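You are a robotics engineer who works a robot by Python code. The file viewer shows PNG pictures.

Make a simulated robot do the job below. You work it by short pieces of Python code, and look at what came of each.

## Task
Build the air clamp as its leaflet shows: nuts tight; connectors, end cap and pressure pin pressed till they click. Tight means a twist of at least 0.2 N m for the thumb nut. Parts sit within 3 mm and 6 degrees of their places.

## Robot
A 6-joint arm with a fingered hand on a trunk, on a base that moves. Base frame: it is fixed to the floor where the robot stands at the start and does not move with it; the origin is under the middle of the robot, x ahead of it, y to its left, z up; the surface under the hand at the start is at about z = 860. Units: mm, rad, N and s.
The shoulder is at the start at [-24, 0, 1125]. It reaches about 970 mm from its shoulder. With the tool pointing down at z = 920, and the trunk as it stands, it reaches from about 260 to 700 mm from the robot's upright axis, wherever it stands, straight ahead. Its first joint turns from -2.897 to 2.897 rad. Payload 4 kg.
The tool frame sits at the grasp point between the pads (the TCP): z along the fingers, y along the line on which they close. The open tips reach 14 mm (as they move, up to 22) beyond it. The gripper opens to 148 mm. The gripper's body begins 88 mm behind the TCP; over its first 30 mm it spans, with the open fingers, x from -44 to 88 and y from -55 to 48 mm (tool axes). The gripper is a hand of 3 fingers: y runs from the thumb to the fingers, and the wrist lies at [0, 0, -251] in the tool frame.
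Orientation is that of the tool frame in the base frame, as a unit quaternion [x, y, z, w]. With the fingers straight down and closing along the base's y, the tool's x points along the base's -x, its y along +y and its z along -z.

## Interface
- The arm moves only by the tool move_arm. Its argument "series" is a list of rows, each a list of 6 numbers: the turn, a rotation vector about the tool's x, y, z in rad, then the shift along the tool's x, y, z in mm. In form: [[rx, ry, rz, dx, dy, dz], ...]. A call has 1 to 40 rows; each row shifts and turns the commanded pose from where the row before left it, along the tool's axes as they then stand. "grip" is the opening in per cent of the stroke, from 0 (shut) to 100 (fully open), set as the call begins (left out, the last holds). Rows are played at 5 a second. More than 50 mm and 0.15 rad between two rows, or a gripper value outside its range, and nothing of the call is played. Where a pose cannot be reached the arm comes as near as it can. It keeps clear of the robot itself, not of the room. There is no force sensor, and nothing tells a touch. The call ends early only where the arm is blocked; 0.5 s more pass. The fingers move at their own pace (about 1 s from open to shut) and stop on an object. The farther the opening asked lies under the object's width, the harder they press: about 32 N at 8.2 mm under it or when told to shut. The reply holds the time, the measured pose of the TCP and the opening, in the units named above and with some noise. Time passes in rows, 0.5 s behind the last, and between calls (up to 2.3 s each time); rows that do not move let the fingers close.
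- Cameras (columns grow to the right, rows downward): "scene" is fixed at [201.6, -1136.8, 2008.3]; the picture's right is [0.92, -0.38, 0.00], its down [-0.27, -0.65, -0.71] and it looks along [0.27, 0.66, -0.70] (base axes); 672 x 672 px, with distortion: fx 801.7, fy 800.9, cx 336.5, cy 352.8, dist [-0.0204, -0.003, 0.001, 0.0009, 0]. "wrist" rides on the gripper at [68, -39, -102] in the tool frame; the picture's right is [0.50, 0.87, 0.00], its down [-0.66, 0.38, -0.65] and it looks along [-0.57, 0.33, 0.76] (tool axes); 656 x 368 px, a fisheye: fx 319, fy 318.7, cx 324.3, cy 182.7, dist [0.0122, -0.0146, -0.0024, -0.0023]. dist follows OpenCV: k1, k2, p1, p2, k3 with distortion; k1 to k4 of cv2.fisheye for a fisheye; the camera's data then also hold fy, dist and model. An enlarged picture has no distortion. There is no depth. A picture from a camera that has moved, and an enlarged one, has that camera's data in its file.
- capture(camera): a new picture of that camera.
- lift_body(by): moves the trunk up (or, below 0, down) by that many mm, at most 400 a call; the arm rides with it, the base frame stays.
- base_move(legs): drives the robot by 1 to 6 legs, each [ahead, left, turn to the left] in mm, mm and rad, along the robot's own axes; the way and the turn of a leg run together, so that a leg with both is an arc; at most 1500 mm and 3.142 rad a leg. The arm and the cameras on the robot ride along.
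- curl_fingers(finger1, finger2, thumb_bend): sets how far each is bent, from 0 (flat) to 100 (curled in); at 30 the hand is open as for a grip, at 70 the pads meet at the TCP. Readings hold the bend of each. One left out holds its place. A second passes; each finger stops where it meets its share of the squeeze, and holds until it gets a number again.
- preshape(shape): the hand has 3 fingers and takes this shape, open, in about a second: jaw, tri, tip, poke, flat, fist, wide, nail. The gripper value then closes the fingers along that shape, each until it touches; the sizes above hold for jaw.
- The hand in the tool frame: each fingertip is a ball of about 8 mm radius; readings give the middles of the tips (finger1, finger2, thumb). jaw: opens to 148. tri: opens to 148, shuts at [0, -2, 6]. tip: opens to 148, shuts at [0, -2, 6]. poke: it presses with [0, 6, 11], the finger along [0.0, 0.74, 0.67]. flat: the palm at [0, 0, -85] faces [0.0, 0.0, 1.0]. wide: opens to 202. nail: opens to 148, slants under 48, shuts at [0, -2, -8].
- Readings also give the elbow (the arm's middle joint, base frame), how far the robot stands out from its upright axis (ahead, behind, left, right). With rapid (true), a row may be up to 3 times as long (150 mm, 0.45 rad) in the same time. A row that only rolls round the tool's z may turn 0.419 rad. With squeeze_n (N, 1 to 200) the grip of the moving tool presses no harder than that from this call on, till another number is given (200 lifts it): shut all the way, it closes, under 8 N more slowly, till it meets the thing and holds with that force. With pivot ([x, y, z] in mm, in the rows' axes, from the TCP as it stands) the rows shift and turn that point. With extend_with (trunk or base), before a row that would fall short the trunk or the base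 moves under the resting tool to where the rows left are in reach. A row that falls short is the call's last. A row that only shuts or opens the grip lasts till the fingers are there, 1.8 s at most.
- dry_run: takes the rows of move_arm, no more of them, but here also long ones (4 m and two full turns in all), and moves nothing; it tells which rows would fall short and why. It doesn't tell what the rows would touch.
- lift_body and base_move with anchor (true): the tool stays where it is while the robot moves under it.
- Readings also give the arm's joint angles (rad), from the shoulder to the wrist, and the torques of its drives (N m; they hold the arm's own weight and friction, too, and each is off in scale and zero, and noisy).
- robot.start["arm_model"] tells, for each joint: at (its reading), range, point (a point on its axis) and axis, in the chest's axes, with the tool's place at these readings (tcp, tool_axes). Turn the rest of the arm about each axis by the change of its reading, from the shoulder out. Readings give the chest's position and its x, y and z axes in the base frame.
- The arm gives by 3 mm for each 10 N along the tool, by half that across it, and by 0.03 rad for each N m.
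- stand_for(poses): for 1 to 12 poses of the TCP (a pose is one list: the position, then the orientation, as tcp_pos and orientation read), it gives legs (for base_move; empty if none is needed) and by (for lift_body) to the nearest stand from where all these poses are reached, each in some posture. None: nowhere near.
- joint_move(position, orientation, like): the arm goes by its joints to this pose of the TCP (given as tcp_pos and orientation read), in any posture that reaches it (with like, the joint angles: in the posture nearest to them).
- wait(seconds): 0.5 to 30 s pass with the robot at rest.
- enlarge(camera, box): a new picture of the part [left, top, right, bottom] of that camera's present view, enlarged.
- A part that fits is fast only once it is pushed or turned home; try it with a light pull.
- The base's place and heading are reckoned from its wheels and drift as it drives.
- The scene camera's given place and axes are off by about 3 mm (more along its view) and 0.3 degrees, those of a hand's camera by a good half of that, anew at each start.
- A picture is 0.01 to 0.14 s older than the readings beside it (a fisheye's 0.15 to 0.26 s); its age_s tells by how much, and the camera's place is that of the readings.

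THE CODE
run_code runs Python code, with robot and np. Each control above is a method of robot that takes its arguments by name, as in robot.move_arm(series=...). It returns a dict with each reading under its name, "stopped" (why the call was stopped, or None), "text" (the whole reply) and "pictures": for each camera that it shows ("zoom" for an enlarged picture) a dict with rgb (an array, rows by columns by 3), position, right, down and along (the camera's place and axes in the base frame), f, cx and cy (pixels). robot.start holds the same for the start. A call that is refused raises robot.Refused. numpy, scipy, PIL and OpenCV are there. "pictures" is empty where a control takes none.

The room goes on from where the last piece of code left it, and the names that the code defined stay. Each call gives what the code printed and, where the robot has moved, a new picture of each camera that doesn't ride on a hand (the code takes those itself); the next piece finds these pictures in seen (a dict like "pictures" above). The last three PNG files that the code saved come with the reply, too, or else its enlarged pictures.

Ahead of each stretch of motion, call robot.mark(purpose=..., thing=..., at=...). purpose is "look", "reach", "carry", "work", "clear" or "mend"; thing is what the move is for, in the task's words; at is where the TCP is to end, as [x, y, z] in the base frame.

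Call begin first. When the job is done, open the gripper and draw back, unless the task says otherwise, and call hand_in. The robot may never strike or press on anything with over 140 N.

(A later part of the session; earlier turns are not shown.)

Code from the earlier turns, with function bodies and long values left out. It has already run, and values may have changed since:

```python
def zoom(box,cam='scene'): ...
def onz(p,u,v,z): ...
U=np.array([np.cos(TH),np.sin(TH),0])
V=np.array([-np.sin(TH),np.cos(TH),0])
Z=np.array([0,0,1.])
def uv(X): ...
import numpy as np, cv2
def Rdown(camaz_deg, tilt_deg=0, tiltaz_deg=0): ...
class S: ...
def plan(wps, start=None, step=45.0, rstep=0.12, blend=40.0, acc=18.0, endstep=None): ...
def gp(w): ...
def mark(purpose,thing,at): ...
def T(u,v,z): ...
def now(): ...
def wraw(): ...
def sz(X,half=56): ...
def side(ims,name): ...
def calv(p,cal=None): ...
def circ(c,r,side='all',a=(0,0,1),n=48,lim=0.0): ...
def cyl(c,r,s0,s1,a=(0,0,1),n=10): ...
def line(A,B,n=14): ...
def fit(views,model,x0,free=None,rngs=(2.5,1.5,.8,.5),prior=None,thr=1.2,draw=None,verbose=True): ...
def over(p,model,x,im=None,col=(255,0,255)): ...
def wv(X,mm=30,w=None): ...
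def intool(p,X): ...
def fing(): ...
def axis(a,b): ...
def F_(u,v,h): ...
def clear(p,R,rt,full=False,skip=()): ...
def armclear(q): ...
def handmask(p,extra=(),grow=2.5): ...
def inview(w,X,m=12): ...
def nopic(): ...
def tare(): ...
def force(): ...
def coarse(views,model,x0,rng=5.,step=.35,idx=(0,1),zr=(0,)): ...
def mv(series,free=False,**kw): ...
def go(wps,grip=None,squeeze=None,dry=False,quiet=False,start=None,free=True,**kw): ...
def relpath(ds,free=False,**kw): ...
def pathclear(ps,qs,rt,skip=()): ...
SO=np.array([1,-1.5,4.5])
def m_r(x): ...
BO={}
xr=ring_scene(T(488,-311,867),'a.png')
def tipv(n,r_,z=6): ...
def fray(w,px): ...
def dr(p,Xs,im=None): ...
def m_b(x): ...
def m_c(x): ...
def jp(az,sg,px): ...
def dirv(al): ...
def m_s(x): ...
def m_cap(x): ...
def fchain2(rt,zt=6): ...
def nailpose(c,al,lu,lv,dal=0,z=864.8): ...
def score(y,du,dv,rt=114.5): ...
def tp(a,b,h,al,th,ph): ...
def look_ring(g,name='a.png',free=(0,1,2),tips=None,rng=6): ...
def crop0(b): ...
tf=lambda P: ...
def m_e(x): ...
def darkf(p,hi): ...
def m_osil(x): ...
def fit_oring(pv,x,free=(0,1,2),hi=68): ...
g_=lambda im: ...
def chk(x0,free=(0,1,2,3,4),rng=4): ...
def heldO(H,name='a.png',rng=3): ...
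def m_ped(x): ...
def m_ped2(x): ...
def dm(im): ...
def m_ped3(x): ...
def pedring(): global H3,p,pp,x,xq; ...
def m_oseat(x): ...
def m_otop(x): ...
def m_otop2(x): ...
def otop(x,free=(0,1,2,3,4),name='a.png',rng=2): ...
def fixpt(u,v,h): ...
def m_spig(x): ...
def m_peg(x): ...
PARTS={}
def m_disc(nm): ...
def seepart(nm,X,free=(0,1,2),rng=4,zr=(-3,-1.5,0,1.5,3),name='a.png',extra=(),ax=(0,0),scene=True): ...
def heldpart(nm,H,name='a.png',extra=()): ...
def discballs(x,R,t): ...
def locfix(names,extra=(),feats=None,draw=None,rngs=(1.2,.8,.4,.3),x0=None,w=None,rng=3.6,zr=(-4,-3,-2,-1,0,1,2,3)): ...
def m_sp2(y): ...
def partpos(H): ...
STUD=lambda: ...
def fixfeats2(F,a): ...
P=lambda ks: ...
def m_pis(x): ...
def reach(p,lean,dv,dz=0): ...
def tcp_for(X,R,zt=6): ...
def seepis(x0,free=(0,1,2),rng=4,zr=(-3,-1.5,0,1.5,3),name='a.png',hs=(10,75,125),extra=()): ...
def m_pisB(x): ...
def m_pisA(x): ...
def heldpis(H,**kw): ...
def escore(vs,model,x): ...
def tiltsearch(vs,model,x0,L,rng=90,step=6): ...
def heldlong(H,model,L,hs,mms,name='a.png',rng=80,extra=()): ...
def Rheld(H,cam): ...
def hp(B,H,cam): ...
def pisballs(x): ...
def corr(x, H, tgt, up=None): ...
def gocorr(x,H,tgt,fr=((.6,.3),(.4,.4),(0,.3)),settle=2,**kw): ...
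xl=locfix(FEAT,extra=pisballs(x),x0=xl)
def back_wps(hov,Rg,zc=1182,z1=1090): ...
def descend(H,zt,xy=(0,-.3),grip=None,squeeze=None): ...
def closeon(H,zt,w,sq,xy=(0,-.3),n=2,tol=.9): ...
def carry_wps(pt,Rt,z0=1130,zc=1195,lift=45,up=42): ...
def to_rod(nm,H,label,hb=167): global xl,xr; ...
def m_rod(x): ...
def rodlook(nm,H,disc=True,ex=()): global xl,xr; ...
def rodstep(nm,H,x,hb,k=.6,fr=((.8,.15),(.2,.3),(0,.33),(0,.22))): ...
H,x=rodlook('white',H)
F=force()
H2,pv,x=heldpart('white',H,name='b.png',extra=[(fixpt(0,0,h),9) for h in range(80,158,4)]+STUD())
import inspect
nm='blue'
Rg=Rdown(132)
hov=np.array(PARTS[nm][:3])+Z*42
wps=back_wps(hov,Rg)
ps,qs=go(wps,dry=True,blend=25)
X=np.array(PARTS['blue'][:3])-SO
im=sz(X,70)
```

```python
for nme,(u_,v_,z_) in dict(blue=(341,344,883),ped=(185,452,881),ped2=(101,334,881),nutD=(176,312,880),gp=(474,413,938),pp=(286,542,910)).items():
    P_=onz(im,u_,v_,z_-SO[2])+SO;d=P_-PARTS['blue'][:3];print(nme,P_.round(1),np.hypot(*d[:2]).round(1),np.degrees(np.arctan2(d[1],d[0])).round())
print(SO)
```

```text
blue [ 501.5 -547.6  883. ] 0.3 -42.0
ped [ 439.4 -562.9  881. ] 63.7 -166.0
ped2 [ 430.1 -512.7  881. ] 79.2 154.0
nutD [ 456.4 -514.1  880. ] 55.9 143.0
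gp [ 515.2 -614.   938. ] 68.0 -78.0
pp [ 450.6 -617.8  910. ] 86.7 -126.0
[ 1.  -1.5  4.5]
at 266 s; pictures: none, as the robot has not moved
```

```python
nm='blue'
Rg=Rdown(124);hov=np.array(PARTS[nm][:3])+Z*42; wps=back_wps(hov,Rg); ps,qs=go(wps,dry=True,blend=25);pathclear(ps,qs,28)
print(min(armclear(q) for q in qs))
mark('reach','blue washer',hov)
go(wps,blend=25);now();tare()
H,pv,x=seepart(nm,PARTS[nm][:3],rng=5);print(x,S.r['opening'] if 'opening' in S.r else S.r.keys())
```

```text
ik err 0.0 margins [1.55, 1.18, 0.73, 2.68, 0.37, 1.77] end [1.3, 0.88, 0.0, 0.87, 0.19, 1.35, -1.23] rows 30
every row is in reach
min clear (2.5, 'r4', 'f2') at row 0 of 30 | leaflet 43.7 at 11
43.7
at [ 502.4 -548.4  927.7] err [ 1.1 -1.   2.7] rot err [0.0, 0.0, 2.0] cmd err [ 0.  -0.1  0. ] w 56.8 t 272.1
fit [497.97, -549.87, 883.82, 0.0, 0.0] sd [0.01, 0.01, 0.02] n 203 / 205 inl 203 med 0.018
in tool [ 0.22 -3.77 45.18] [0.0, -0.001, -1.0] t 272.6
[ 497.97 -549.87  883.82    0.      0.  ] dict_keys(['stopped', 'text', 'time', 'tcp_pos', 'orientation', 'width', 'shape', 'bend', 'fingertips', 'joint angles', 'joint torques', 'elbow', 'trunk travel left (down, up)', 'robot x, y, heading', 'stands out', 'chest position', 'chest axes', 'pictures'])
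at 273 s; pictures: scene, a.png, n.png
```

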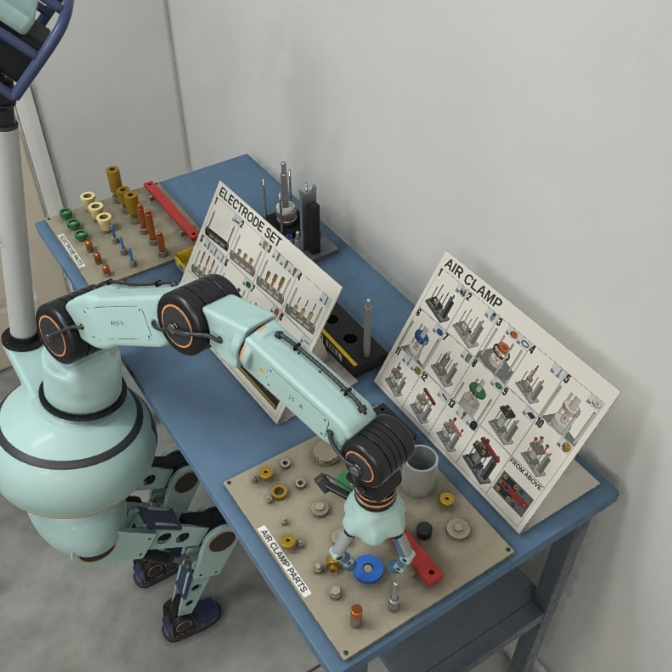

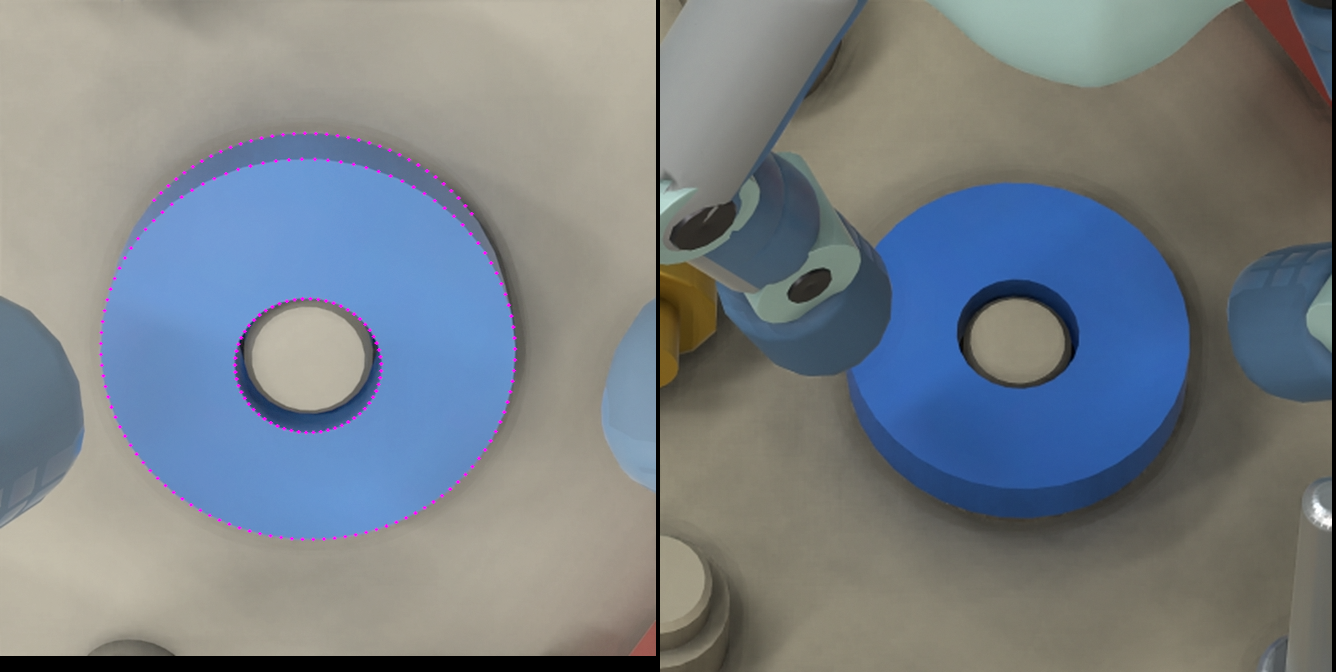

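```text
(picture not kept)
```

```python
mark('reach','blue washer',x[:3]+Z*2.5)
descend(H,2.5,grip=gp(61)); H,pv,x=seepart(nm,x[:3]);force();fing()
```

```text
fit [497.5, -549.56, 882.56, 0.0, 0.0] sd [0.01, 0.01, 0.01] n 193 / 205 inl 193 med 0.019
in tool [-1.1   0.42  0.04] [0.0, -0.0, -1.0] t 274.1
force on hand [-0.1  0.6  0.7] moment [-0.05  0.02 -0.04]
tips [[33.4, 19.3, 5.8], [-33.0, 18.2, 5.2], [-0.5, -39.1, 5.8]] centre [ 0.5 -0.7  5.6] r 38.5 w 61.8 [54.0, 54.0, 53.0]
at 274 s; pictures: scene, a.png, n.png
```

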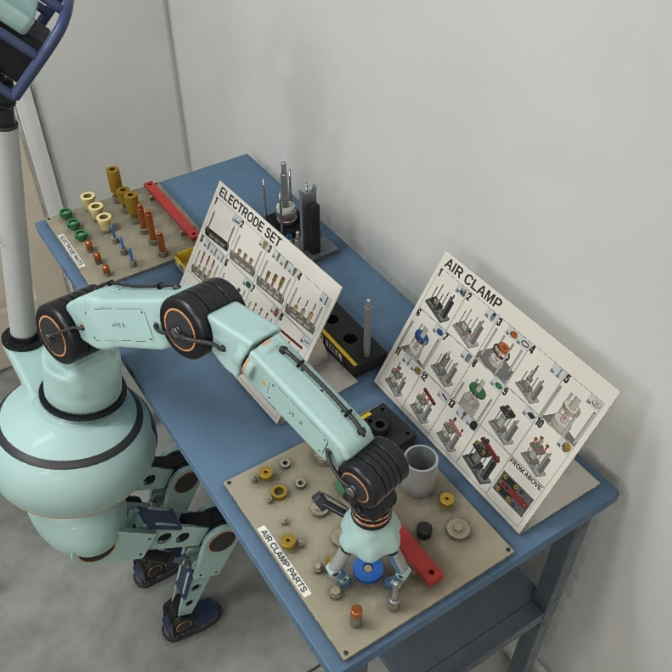

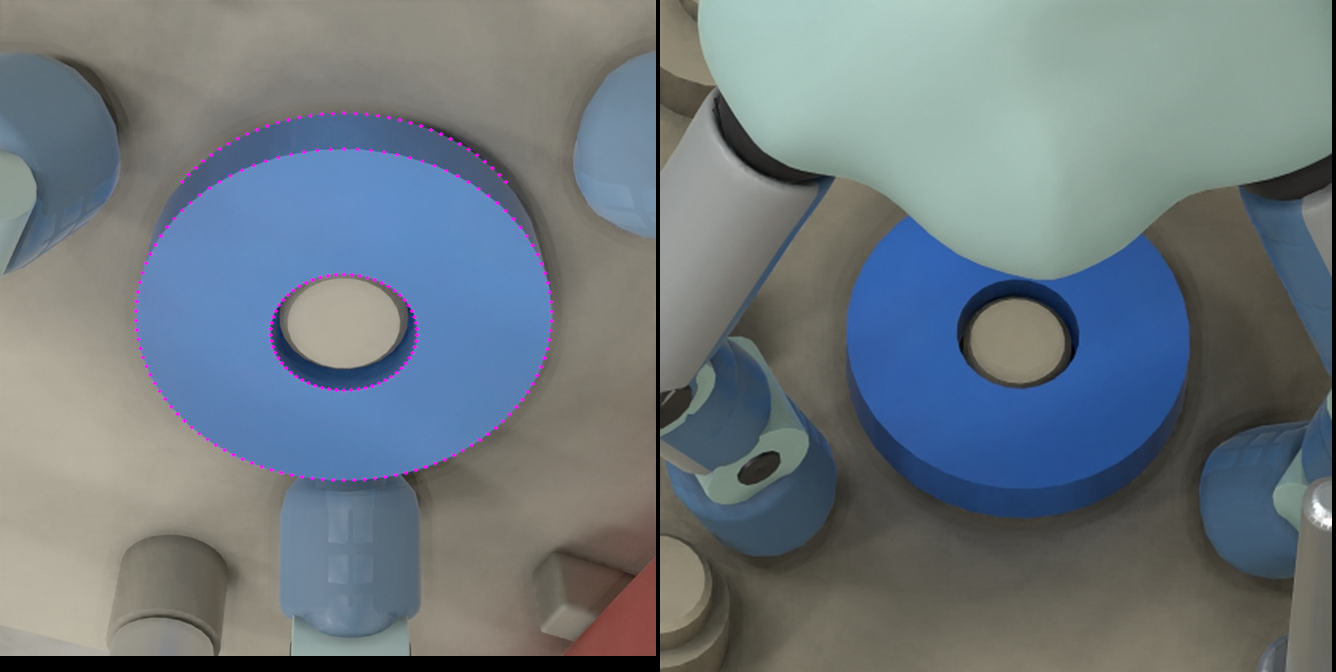

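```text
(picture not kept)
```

```python
closeon(H,2.5,2*24.2-4.3,3.5); H,pv,x=seepart(nm,x[:3],free=range(5),rng=2);force()
```

```text
tips [[26.3, 15.5, 5.4], [-26.0, 14.9, 4.6], [0.3, -30.8, 5.2]] centre [ 0.3 -0.4  5.1] r 30.4 w 48.2 [58.0, 58.0, 57.0]
fit [498.49, -551.21, 883.82, -4.12, -0.95] sd [0.01, 0.01, 0.02, 0.54, 0.55] n 164 / 205 inl 164 med 0.018
in tool [-1.26  0.6   0.88] [-0.0, -0.004, -1.0] t 275.2
force on hand [0.8 0.  0.5] moment [0.09 0.09 0.01]
at 275 s; pictures: scene, a.png, n.png
```

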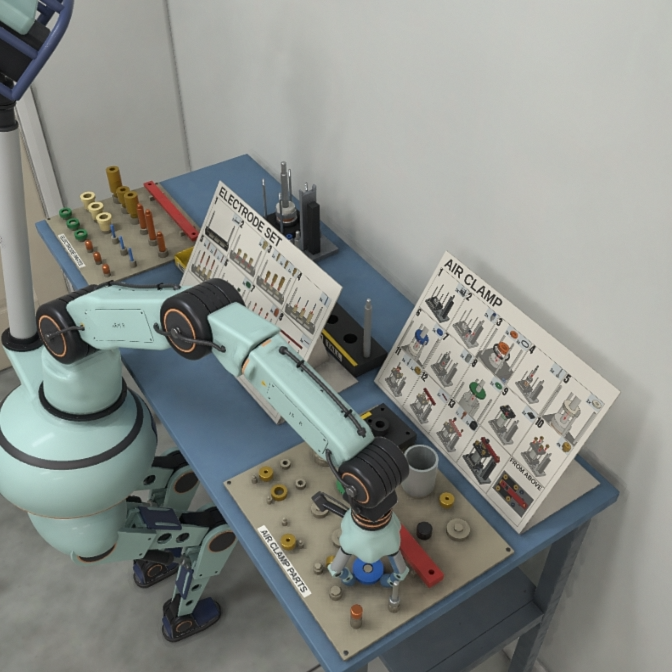

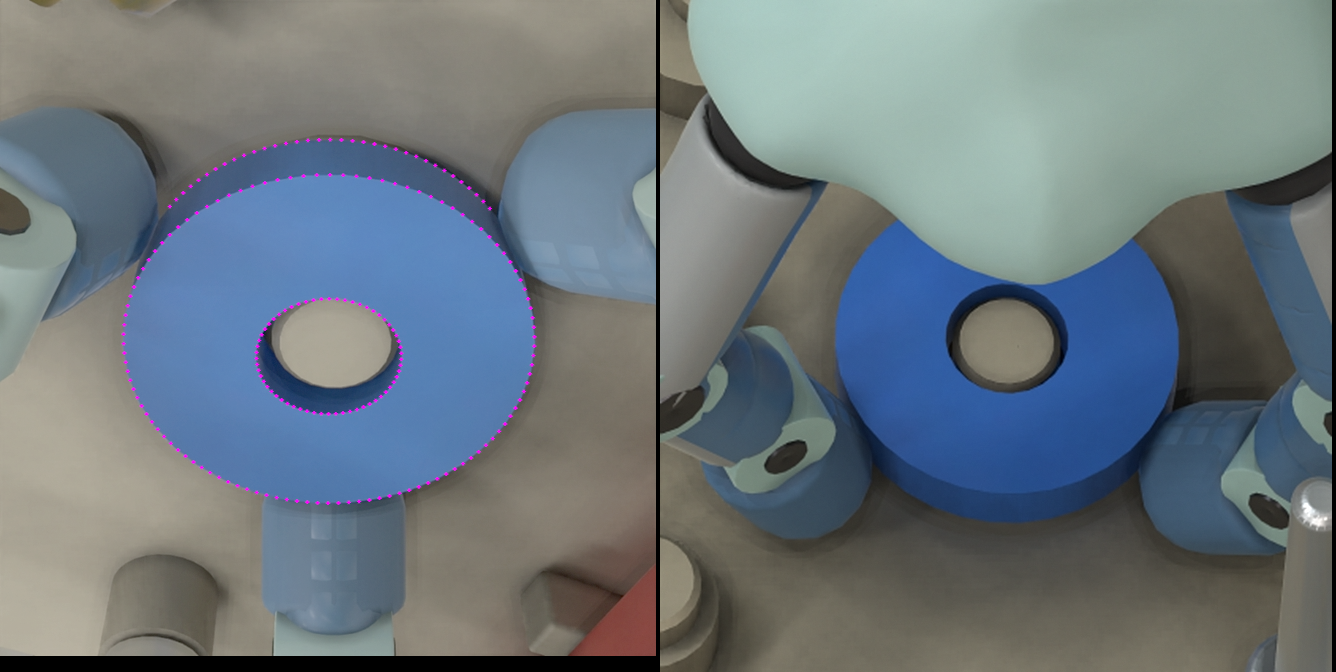

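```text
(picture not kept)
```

```python
H,x=to_rod(nm,H,'blue washer')
```

```text
ik err 0.0 margins [1.56, 1.15, 0.75, 2.67, 0.31, 1.76] end [-0.43, 0.55, 0.0, 0.85, -0.08, 1.57, 0.39] rows 30
every row is in reach
min clear (19.8, 'rod', 'f2') at row 30 of 30 | leaflet 57.6 at 21
at [ 707.1  375.1 1067.7] err [ 1.5 -0.7 -1.7] rot err [-0.0, 3.0, 1.0] cmd err [ 0.2 -0.1 -0.2] w 46.8 t 281.6
tips [[24.4, 15.5, 5.7], [-25.3, 15.2, 4.8], [-0.5, -30.8, 5.7]] centre [-0.4 -1.   5.4] r 29.8 w 46.8 [59.0, 59.0, 57.0]
fit [707.4, 373.39, 1067.8, -7.71, -5.85] sd [0.01, 0.01, 0.02, 0.65, 0.65] n 162 / 205 inl 162 med 0.021
in tool [-1.29  0.23  0.29] [0.001, -0.008, -1.0] t 282.1
fit [707.87, 375.54, 893.39, 12.1, 1.59, -1.84] sd [0.02, 0.01, 0.03, 0.01, 0.12, 0.23] n 150 / 310 inl 142 med 0.022
[('r2lo', 23), ('r3lo', 22), ('r4lo', 5), ('r2hi', 20), ('r3hi', 14), ('r2tip', 35), ('sNo', 25)]
fit [707.58, 375.16, 913.5, -7.96, 6.32] sd [0.03, 0.03, 0.1, 0.34, 0.29] n 240 / 570 inl 198 med 0.035
rod base off [-0.26 -0.35  2.51] washer bottom h 166.4 off rod [ 1.   -2.61]
at 282 s; pictures: scene, a.png, n.png
```

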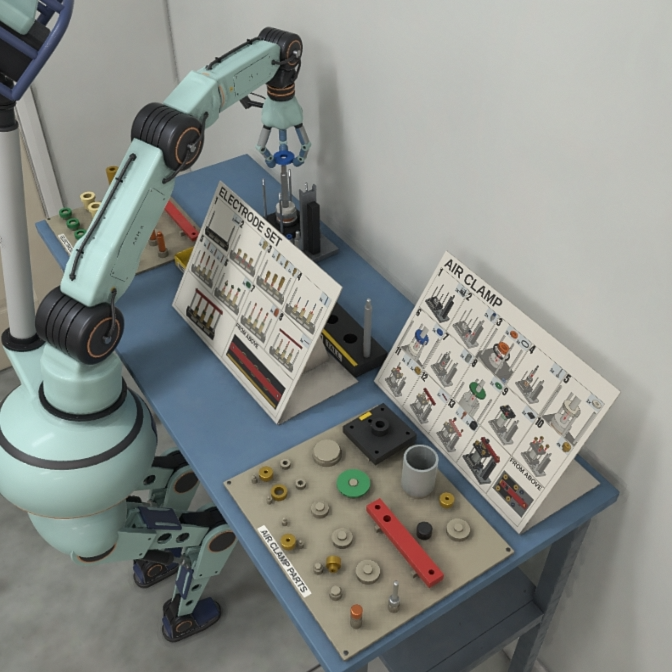

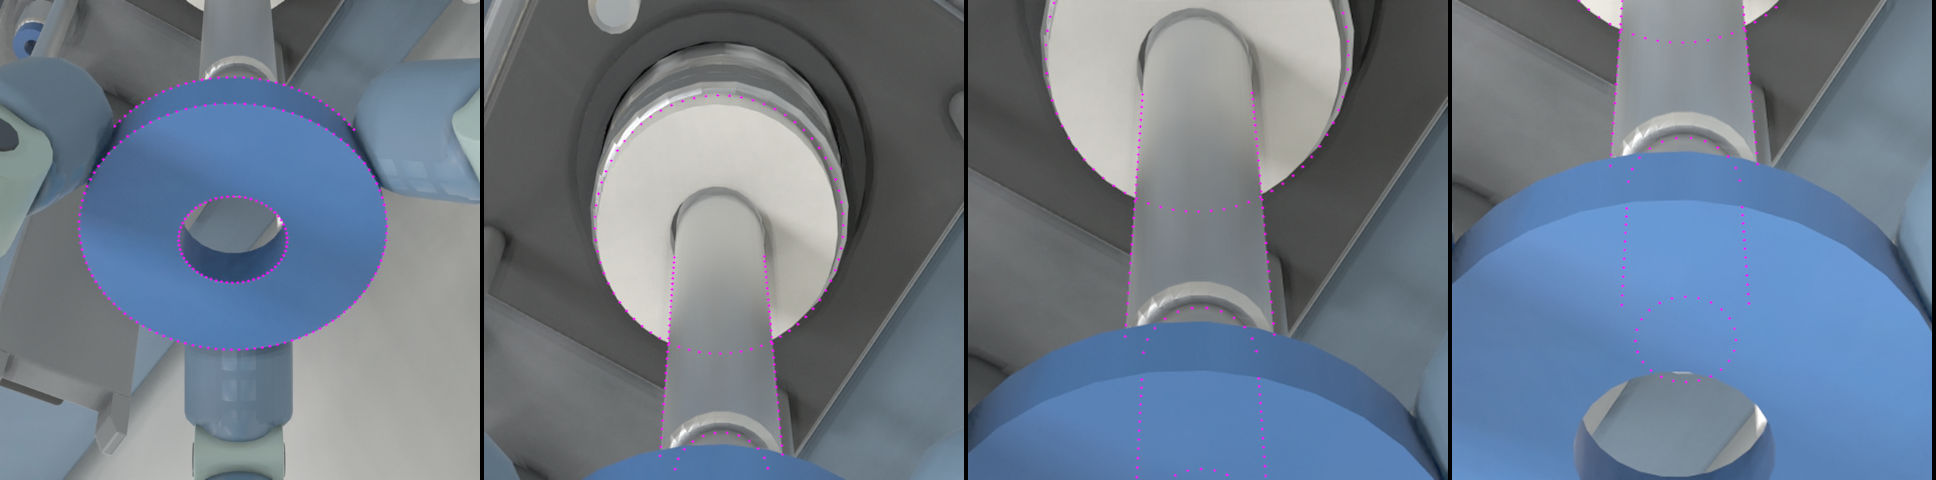

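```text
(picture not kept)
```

```python
H,x=rodlook(nm,H,disc=False);print(xr)
```

```text
fit [707.4, 373.4, 1067.81, -7.47, -5.78] sd [0.01, 0.01, 0.03, 0.7, 0.7] n 162 / 205 inl 162 med 0.022
in tool [-1.28  0.23  0.28] [0.001, -0.008, -1.0] t 282.1
fit [707.87, 375.54, 893.39, 12.1, 1.59, -1.88] sd [0.02, 0.01, 0.03, 0.01, 0.12, 0.24] n 148 / 310 inl 140 med 0.022
[('r2lo', 23), ('r3lo', 22), ('r4lo', 5), ('r2hi', 20), ('r3hi', 14), ('r2tip', 34), ('sNo', 24)]
fit [707.43, 375.43, 910.38, -6.32, 3.37] sd [0.07, 0.07, 0.13, 0.91, 0.96] n 169 / 360 inl 162 med 0.021
rod base off [-0.41 -0.09 -0.62] washer bottom h 166.4 off rod [ 0.92 -2.46]
[707.43 375.43 910.38  -6.32   3.37]
at 282 s; pictures: a.png, n.png
```

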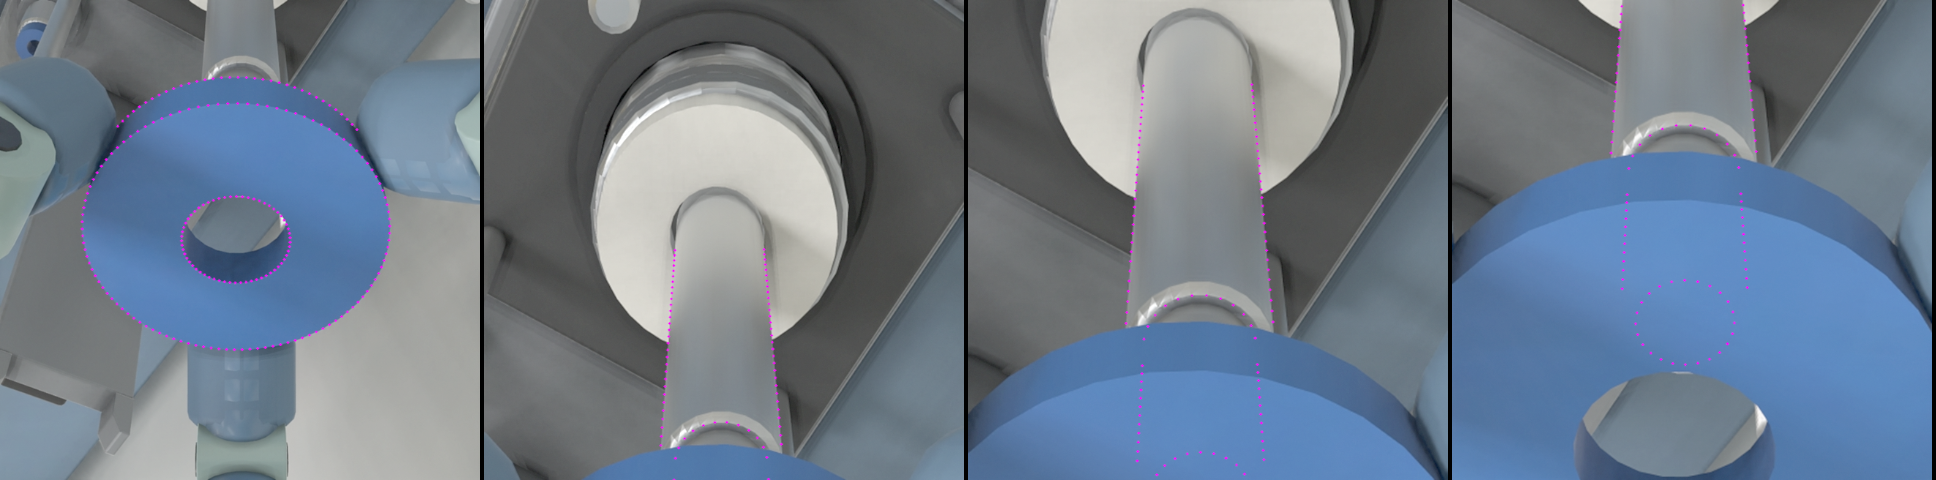

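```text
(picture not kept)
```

```python
mark('carry','blue washer',F_(0,0,143))
rodstep(nm,H,x,135); H,x=rodlook(nm,H,disc=False);force()
```

```text
at [705.3, 378.2, 1036.1] t 283.3
fit [705.65, 376.64, 1035.49, -11.61, -0.25] sd [0.01, 0.01, 0.02, 0.64, 0.66] n 151 / 205 inl 149 med 0.021
in tool [-1.59  0.01  0.62] [-0.002, -0.017, -1.0] t 283.3
fit [707.12, 376.02, 893.43, 12.2, 0.51, -1.5] sd [0.01, 0.01, 0.03, 0.01, 0.07, 0.14] n 158 / 366 inl 153 med 0.018
[('r2lo', 24), ('r3lo', 21), ('r1hi', 20), ('r2hi', 20), ('r1tip', 34), ('r2tip', 13), ('sNo', 20)]
fit [706.61, 376.16, 911.03, -3.19, 0.48] sd [0.04, 0.05, 0.05, 0.69, 0.78] n 72 / 360 inl 70 med 0.015
rod base off [-0.49  0.15 -0.  ] washer bottom h 134.1 off rod [-0.49  0.42]
force on hand [-0.8 -0.6  0. ] moment [ 0.1  -0.04 -0.03]
at 283 s; pictures: scene, a.png, n.png
```

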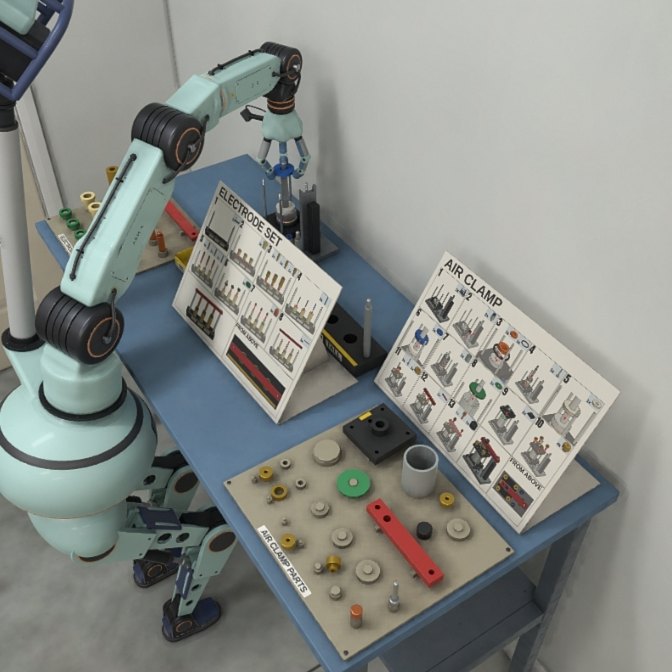

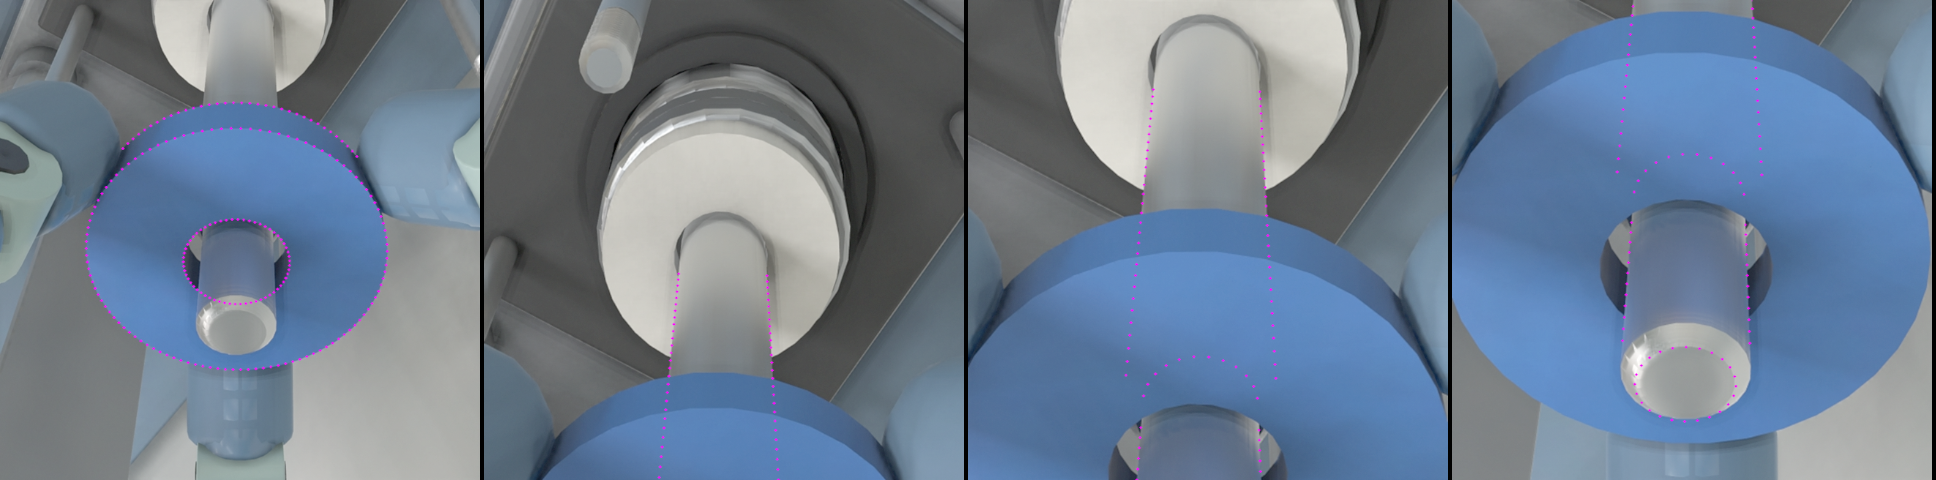

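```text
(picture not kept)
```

```python
p_,R_=S.cmd
print(clear(p_-Z*64,R_,30.4),clear(p_-Z*64,R_,34.5))
mark('carry','blue washer',p_-Z*64)
ds=[np.array([.35,-.3,-2.5]),np.array([.15,-.1,-3]),-Z*3.5,-Z*6,-Z*10,-Z*13,-Z*12,-Z*8,-Z*4,-Z*1.5,Z*0,Z*0]
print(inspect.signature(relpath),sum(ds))
r=relpath(ds);force();fing()
H,pv,x=heldpart(nm,H);print('bottom h',x[2]-8-xl[2])
```

```text
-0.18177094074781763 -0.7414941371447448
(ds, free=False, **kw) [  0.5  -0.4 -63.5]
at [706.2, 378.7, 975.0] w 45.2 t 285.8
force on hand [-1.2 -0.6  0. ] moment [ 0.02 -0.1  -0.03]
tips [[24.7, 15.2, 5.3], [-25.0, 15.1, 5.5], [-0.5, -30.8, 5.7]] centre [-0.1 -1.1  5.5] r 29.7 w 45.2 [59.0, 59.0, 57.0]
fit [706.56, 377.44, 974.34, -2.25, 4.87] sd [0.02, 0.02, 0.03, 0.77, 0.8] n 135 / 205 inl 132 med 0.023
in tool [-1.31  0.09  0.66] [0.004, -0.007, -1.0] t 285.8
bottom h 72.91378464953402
at 286 s; pictures: scene, a.png, n.png
```

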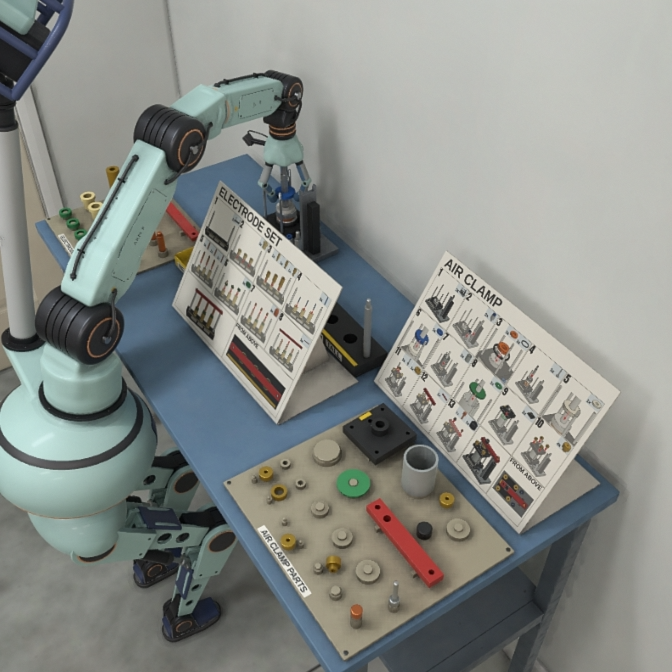

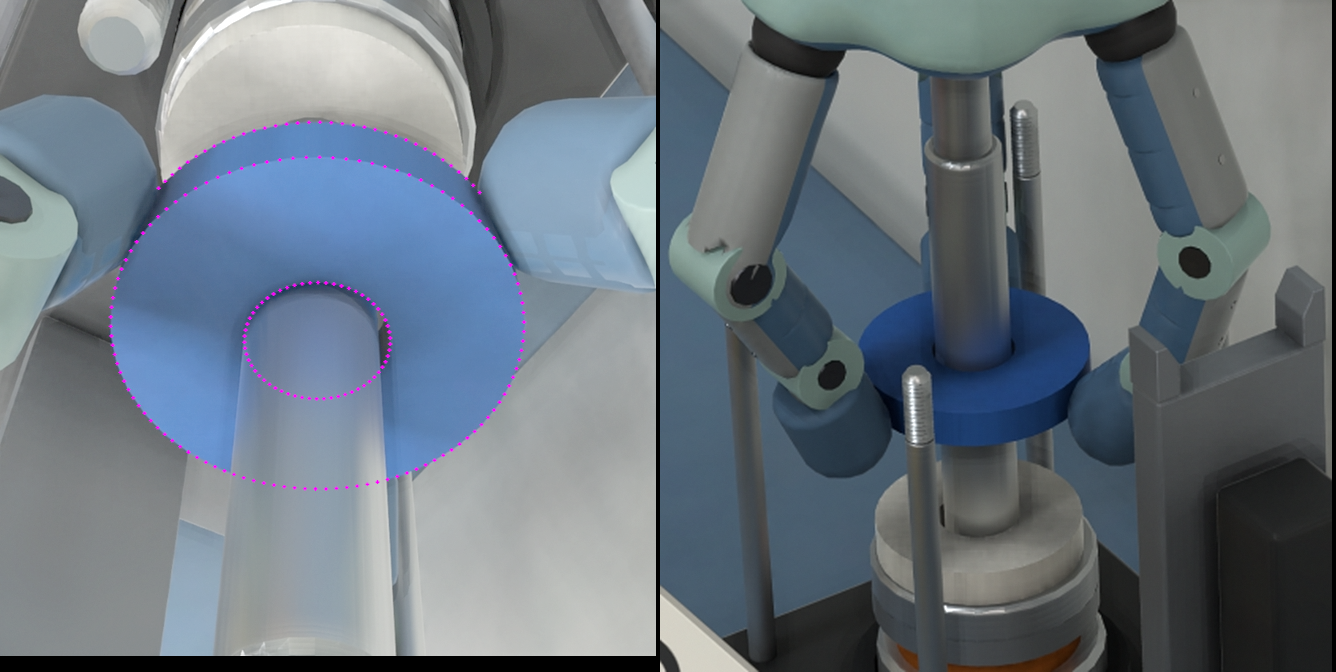

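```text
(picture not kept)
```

```python
mark('clear','blue washer',S.cmd[0])
mv([[0]*6]*2,grip=gp(55),squeeze_n=20);force();fing()
w=wraw()
side([g_(wv(fixpt(0,0,45),mm=42,w=w)['rgb']) if False else wv(fixpt(0,0,45),mm=42,w=w),sz(fixpt(0,0,40)-SO,34)],'a.png');nopic()
```

```text
force on hand [-0.4 -0.6  0.4] moment [0.16 0.05 0.03]
tips [[28.4, 17.5, 6.7], [-29.3, 15.2, 6.1], [0.1, -36.5, 5.8]] centre [ 0.3 -2.2  6.2] r 34.3 w 54.0 [56.0, 56.0, 55.0]
at 287 s; pictures: scene, a.png, n.png
```

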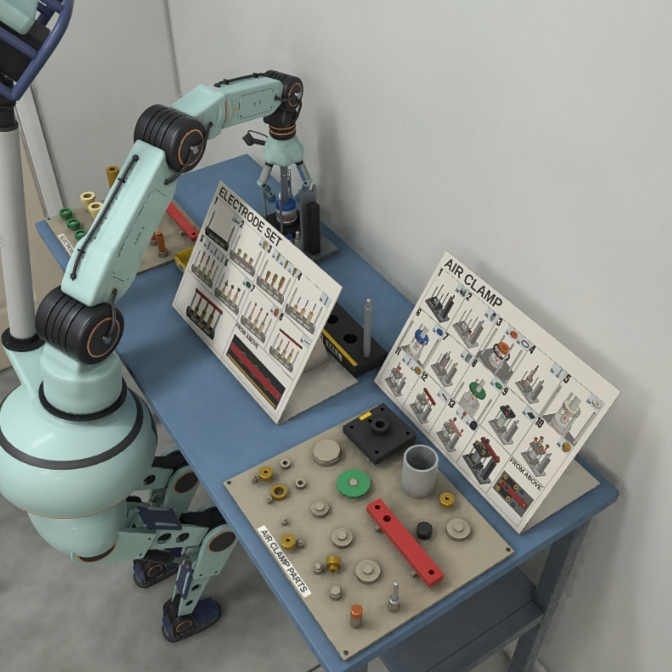

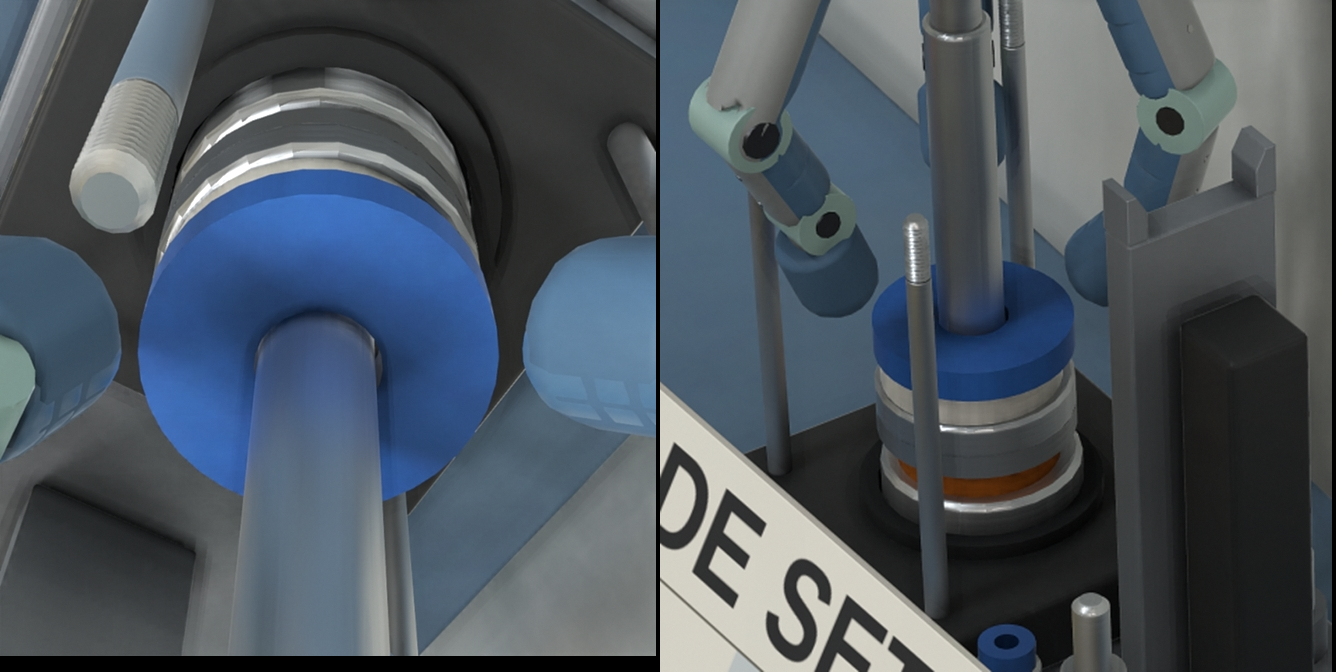

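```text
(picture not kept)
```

```python
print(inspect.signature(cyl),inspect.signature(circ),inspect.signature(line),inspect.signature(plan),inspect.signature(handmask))
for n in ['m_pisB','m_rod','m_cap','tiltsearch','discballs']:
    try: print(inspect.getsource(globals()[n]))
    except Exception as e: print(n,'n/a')
im=sz(np.array([654,-422,905.])-SO,50)
z2=zoom([405,345,505,445])
side([im,z2],'a.png');nopic()
```

```text
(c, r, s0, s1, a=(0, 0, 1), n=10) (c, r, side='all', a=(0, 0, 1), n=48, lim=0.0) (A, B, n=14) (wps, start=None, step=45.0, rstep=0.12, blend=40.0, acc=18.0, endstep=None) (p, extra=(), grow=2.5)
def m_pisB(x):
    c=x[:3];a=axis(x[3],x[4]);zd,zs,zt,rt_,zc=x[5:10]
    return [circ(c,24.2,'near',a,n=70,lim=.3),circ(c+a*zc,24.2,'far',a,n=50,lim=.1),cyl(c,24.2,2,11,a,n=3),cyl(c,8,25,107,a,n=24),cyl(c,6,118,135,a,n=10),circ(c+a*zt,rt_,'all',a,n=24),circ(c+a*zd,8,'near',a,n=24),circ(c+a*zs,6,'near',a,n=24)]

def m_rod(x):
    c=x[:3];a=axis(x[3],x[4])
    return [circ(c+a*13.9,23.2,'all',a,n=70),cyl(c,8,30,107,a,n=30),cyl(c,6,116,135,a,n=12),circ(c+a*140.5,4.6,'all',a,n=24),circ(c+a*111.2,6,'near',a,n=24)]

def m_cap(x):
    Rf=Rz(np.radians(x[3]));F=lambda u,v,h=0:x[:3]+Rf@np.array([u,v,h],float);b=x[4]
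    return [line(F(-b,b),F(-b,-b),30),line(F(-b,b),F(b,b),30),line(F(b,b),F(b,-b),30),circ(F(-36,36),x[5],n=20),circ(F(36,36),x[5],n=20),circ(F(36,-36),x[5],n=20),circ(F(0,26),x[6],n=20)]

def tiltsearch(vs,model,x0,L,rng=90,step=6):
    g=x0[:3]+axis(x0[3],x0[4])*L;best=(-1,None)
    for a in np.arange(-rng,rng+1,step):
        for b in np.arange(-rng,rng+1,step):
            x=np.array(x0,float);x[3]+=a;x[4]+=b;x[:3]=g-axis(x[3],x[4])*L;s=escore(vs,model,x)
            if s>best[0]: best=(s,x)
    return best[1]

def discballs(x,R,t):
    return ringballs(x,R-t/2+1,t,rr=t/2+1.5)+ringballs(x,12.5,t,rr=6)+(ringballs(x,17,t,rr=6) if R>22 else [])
at 287 s; pictures: a.png, n.png
```

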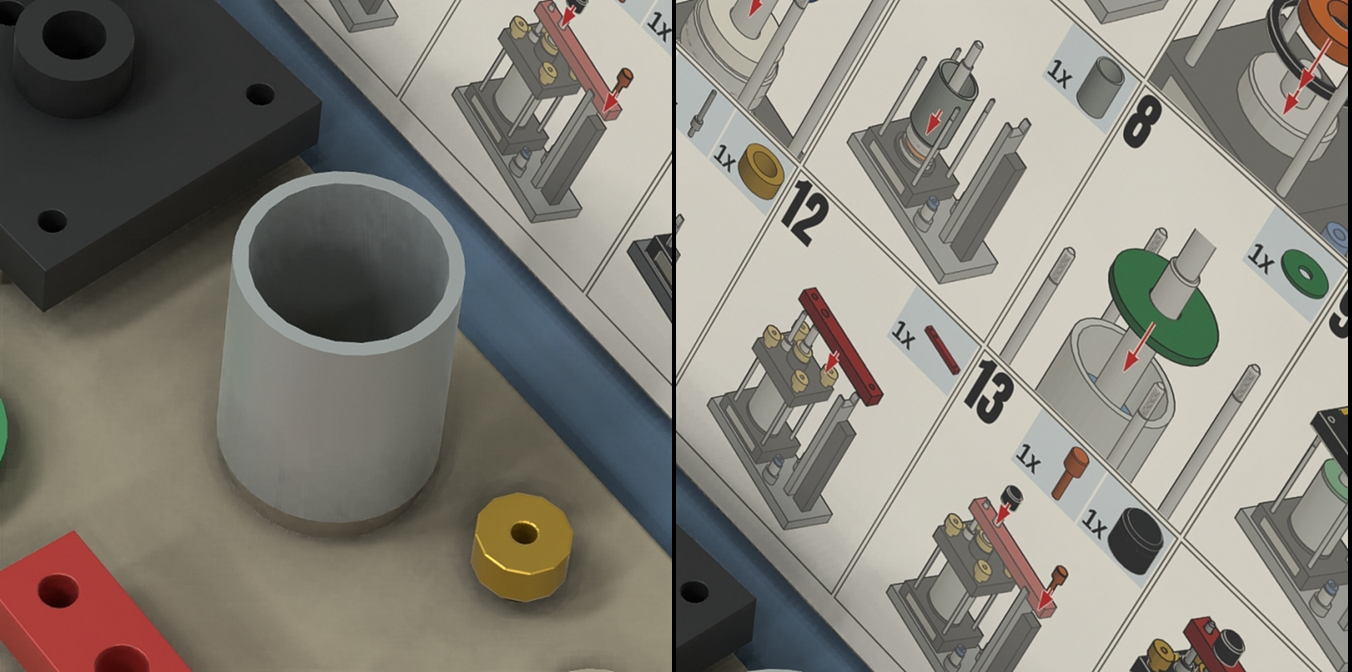

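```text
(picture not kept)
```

```python
def m_tubeS(x):
    c=x[:3];R,ri,L=x[3:6]
    return [circ(c,R,'all',n=90),circ(c,ri,'all',n=80),cyl(c,R,-L+3,-3,n=16),circ(c-Z*L,R,'near',n=60,lim=.3)]
ps_=calv(im) if False else im
x0=np.r_[np.array([654,-422,942.])-SO,30.25,26.2,67]
x0=coarse([ps_],m_tubeS,x0,rng=4,step=.5)
xs=fit([ps_],m_tubeS,x0,free=(0,1,3,4,5));print(xs,xs[:3]+SO)
side([over(ps_,m_tubeS,xs)],'a.png');nopic()
```

```text
fit [651.14, -422.35, 937.5, 28.96, 24.98, 70.4] sd [0.01, 0.01, 0.01, 0.01, 0.03] n 232 / 232 inl 229 med 0.037
[ 651.14 -422.35  937.5    28.96   24.98   70.4 ] [ 652.14 -423.85  942.  ]
at 287 s; pictures: a.png, n.png
```

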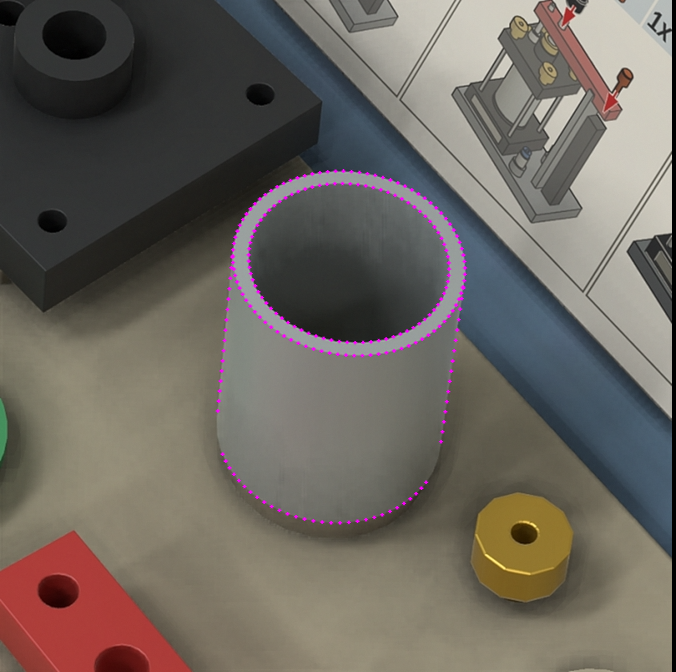

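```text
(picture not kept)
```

```python
nm='tube';PARTS[nm]=np.array([651.,-424.5,945.,28.96,24.98,70.2])
def m_tube(x):
    c=x[:3];a=axis(x[3],x[4]);R,ri,L=PARTS['tube'][3:6]
    return [circ(c,R,'all',a,n=110),circ(c,ri,'all',a,n=100),circ(c-a*L,R,'near',a,n=70,lim=.3),cyl(c,R,-L+3,-12,a,n=16)]
Rg=Rdown(128);hov=PARTS[nm][:3]+Z*30
wps=back_wps(hov,Rg);wps[-3]=(T(548,-470,1085),Rg);wps[-2]=(hov+Z*35-U*4+V*8,Rg)
for p_,R_ in wps: print(uv(p_),p_[2].round())
ps,qs=go(wps,dry=True,blend=25);pathclear(ps,qs,37);print(min(armclear(q) for q in qs),[round(reach(p,0,0)) for p,_ in ps])
```

```text
[764.37 238.07] 1090.0
[720.   211.98] 1125.0
[610.  60.] 1182.0
[ 550. -330.] 1185.0
[ 548. -470.] 1085.0
[ 555.93 -530.97] 1010.0
[ 559.93 -538.97] 975.0
ik err 0.0 margins [1.84, 1.28, 0.79, 2.7, 0.36, 2.01] end [1.02, 0.78, 0.0, 0.83, 0.16, 1.44, -0.99] rows 26
every row is in reach
min clear (-1.0, 'r4', 'f2') at row 0 of 26 | leaflet 43.6 at 11
43.6 [71, 65, 53, 35, 38, 58, 79, 99, 117, 131, 140, 145, 146, 144, 139, 131, 119, 104, 88, 80, 74, 65, 54, 46, 36, 33, 34]
at 287 s; pictures: scene
```

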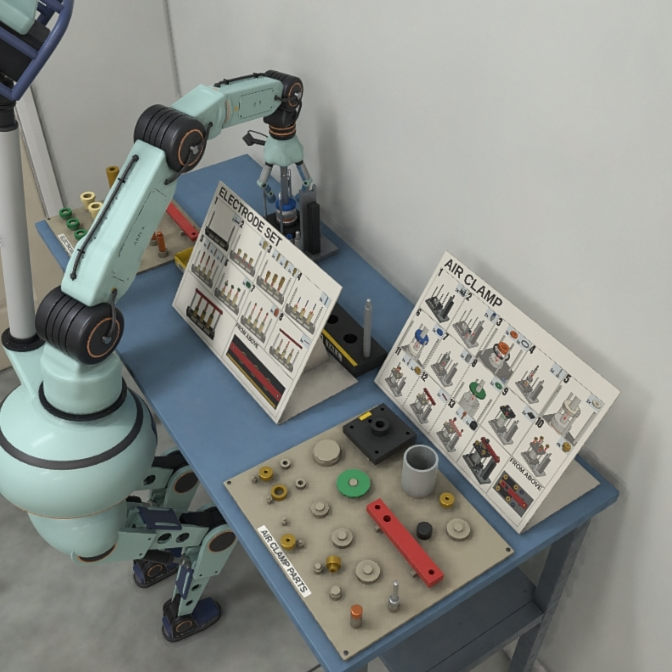

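```python
hov=PARTS[nm][:3]+Z*38;wps[-1]=(hov,Rg);wps[-2]=(hov+Z*32-U*4+V*8,Rg)
mark('reach','grey tube',hov)
go(wps,blend=25);now();tare()
def seetube(X,free=(0,1,2),rng=4,zr=(-3,-1.5,0,1.5,3),ax=(0,0),name='a.png',extra=(),scene=True):
    w=wraw();a=axis(*ax);X=np.array(X,float)
    vs=[handmask(wv(X,mm=42,w=w),extra,grow=0)]
    if inview(w,X-a*62): vs.append(handmask(wv(X-a*62,mm=42,w=w),extra,grow=0))
    x=coarse(vs,m_tube,np.r_[X,ax],rng=rng,step=.3,zr=zr);x=fit(vs,m_tube,x,free=free,rngs=(1.2,.8,.5,.3))
    p=vs[0];H=(intool(p,x[:3]),p['Rt'].T@axis(x[3],x[4]));print('in tool',H[0],H[1].round(3).tolist(),'t',S.r['time'])
    if name: side([g_(over(v,m_tube,x)) for v in vs]+([sz(x[:3]-SO-Z*25,45)] if scene else []),name)
    nopic();return H,vs,x
H,vs,x=seetube(PARTS[nm][:3],rng=5)
```

```text
at [ 649.9 -427.2  982.1] err [-1.1 -2.7 -0.9] rot err [1.0, 2.0, -2.0] cmd err [-0.1 -0.1 -0.1] w 55.5 t 292.7
fit [650.0, -429.34, 944.94, 0.0, 0.0] sd [0.01, 0.01, 0.03] n 426 / 554 inl 419 med 0.053
in tool [-2.2  -0.16 37.06] [0.002, -0.001, -1.0] t 293.2
at 293 s; pictures: scene, a.png, n.png
```

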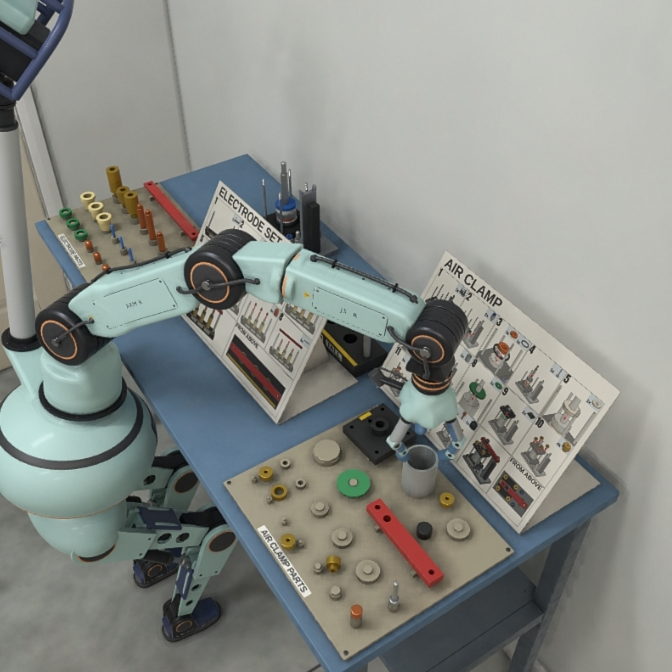

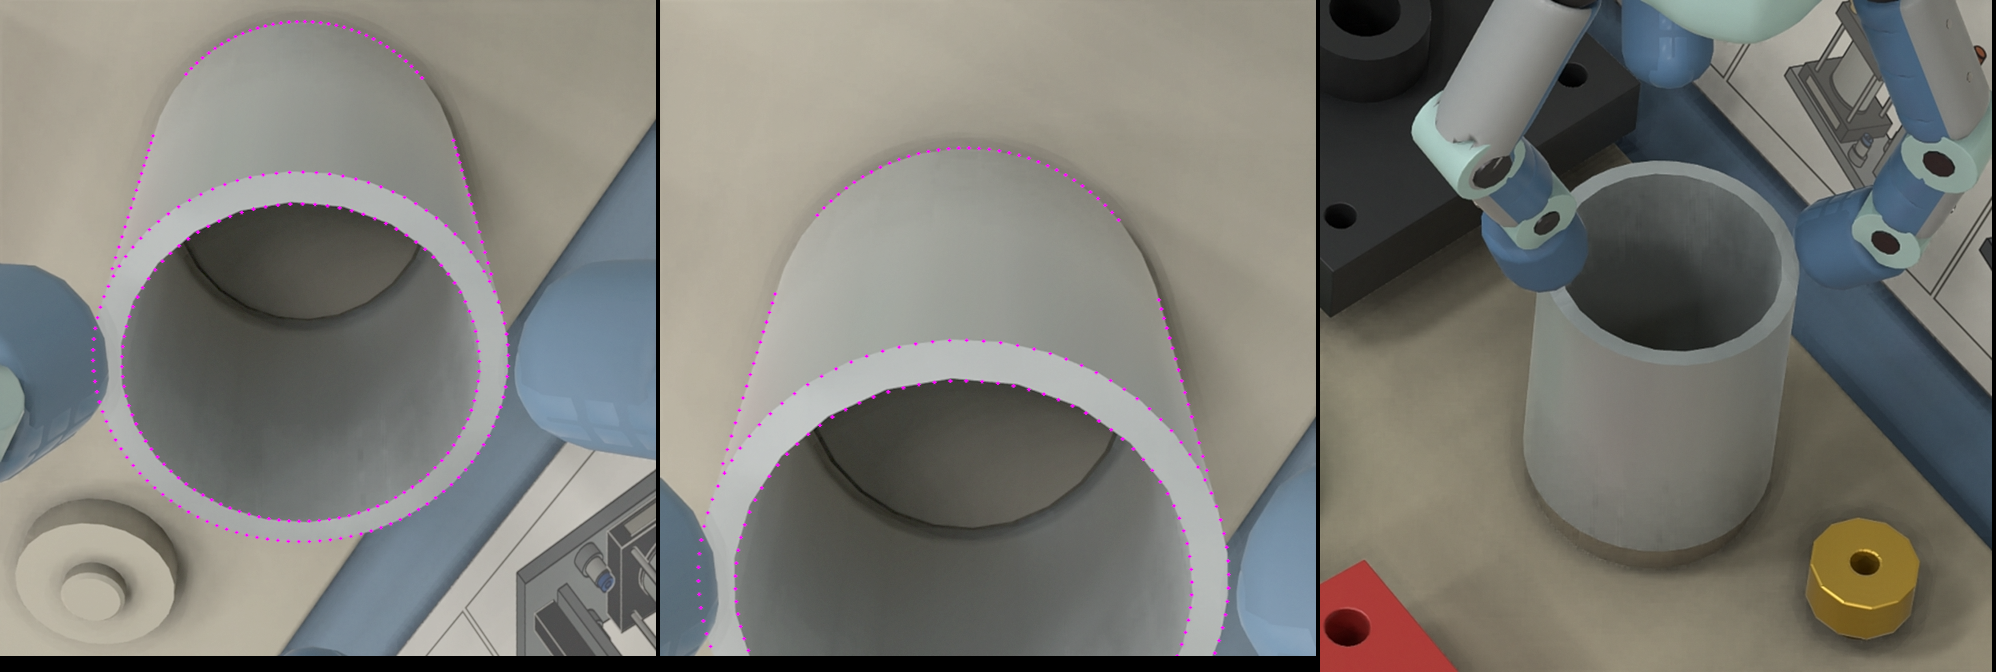

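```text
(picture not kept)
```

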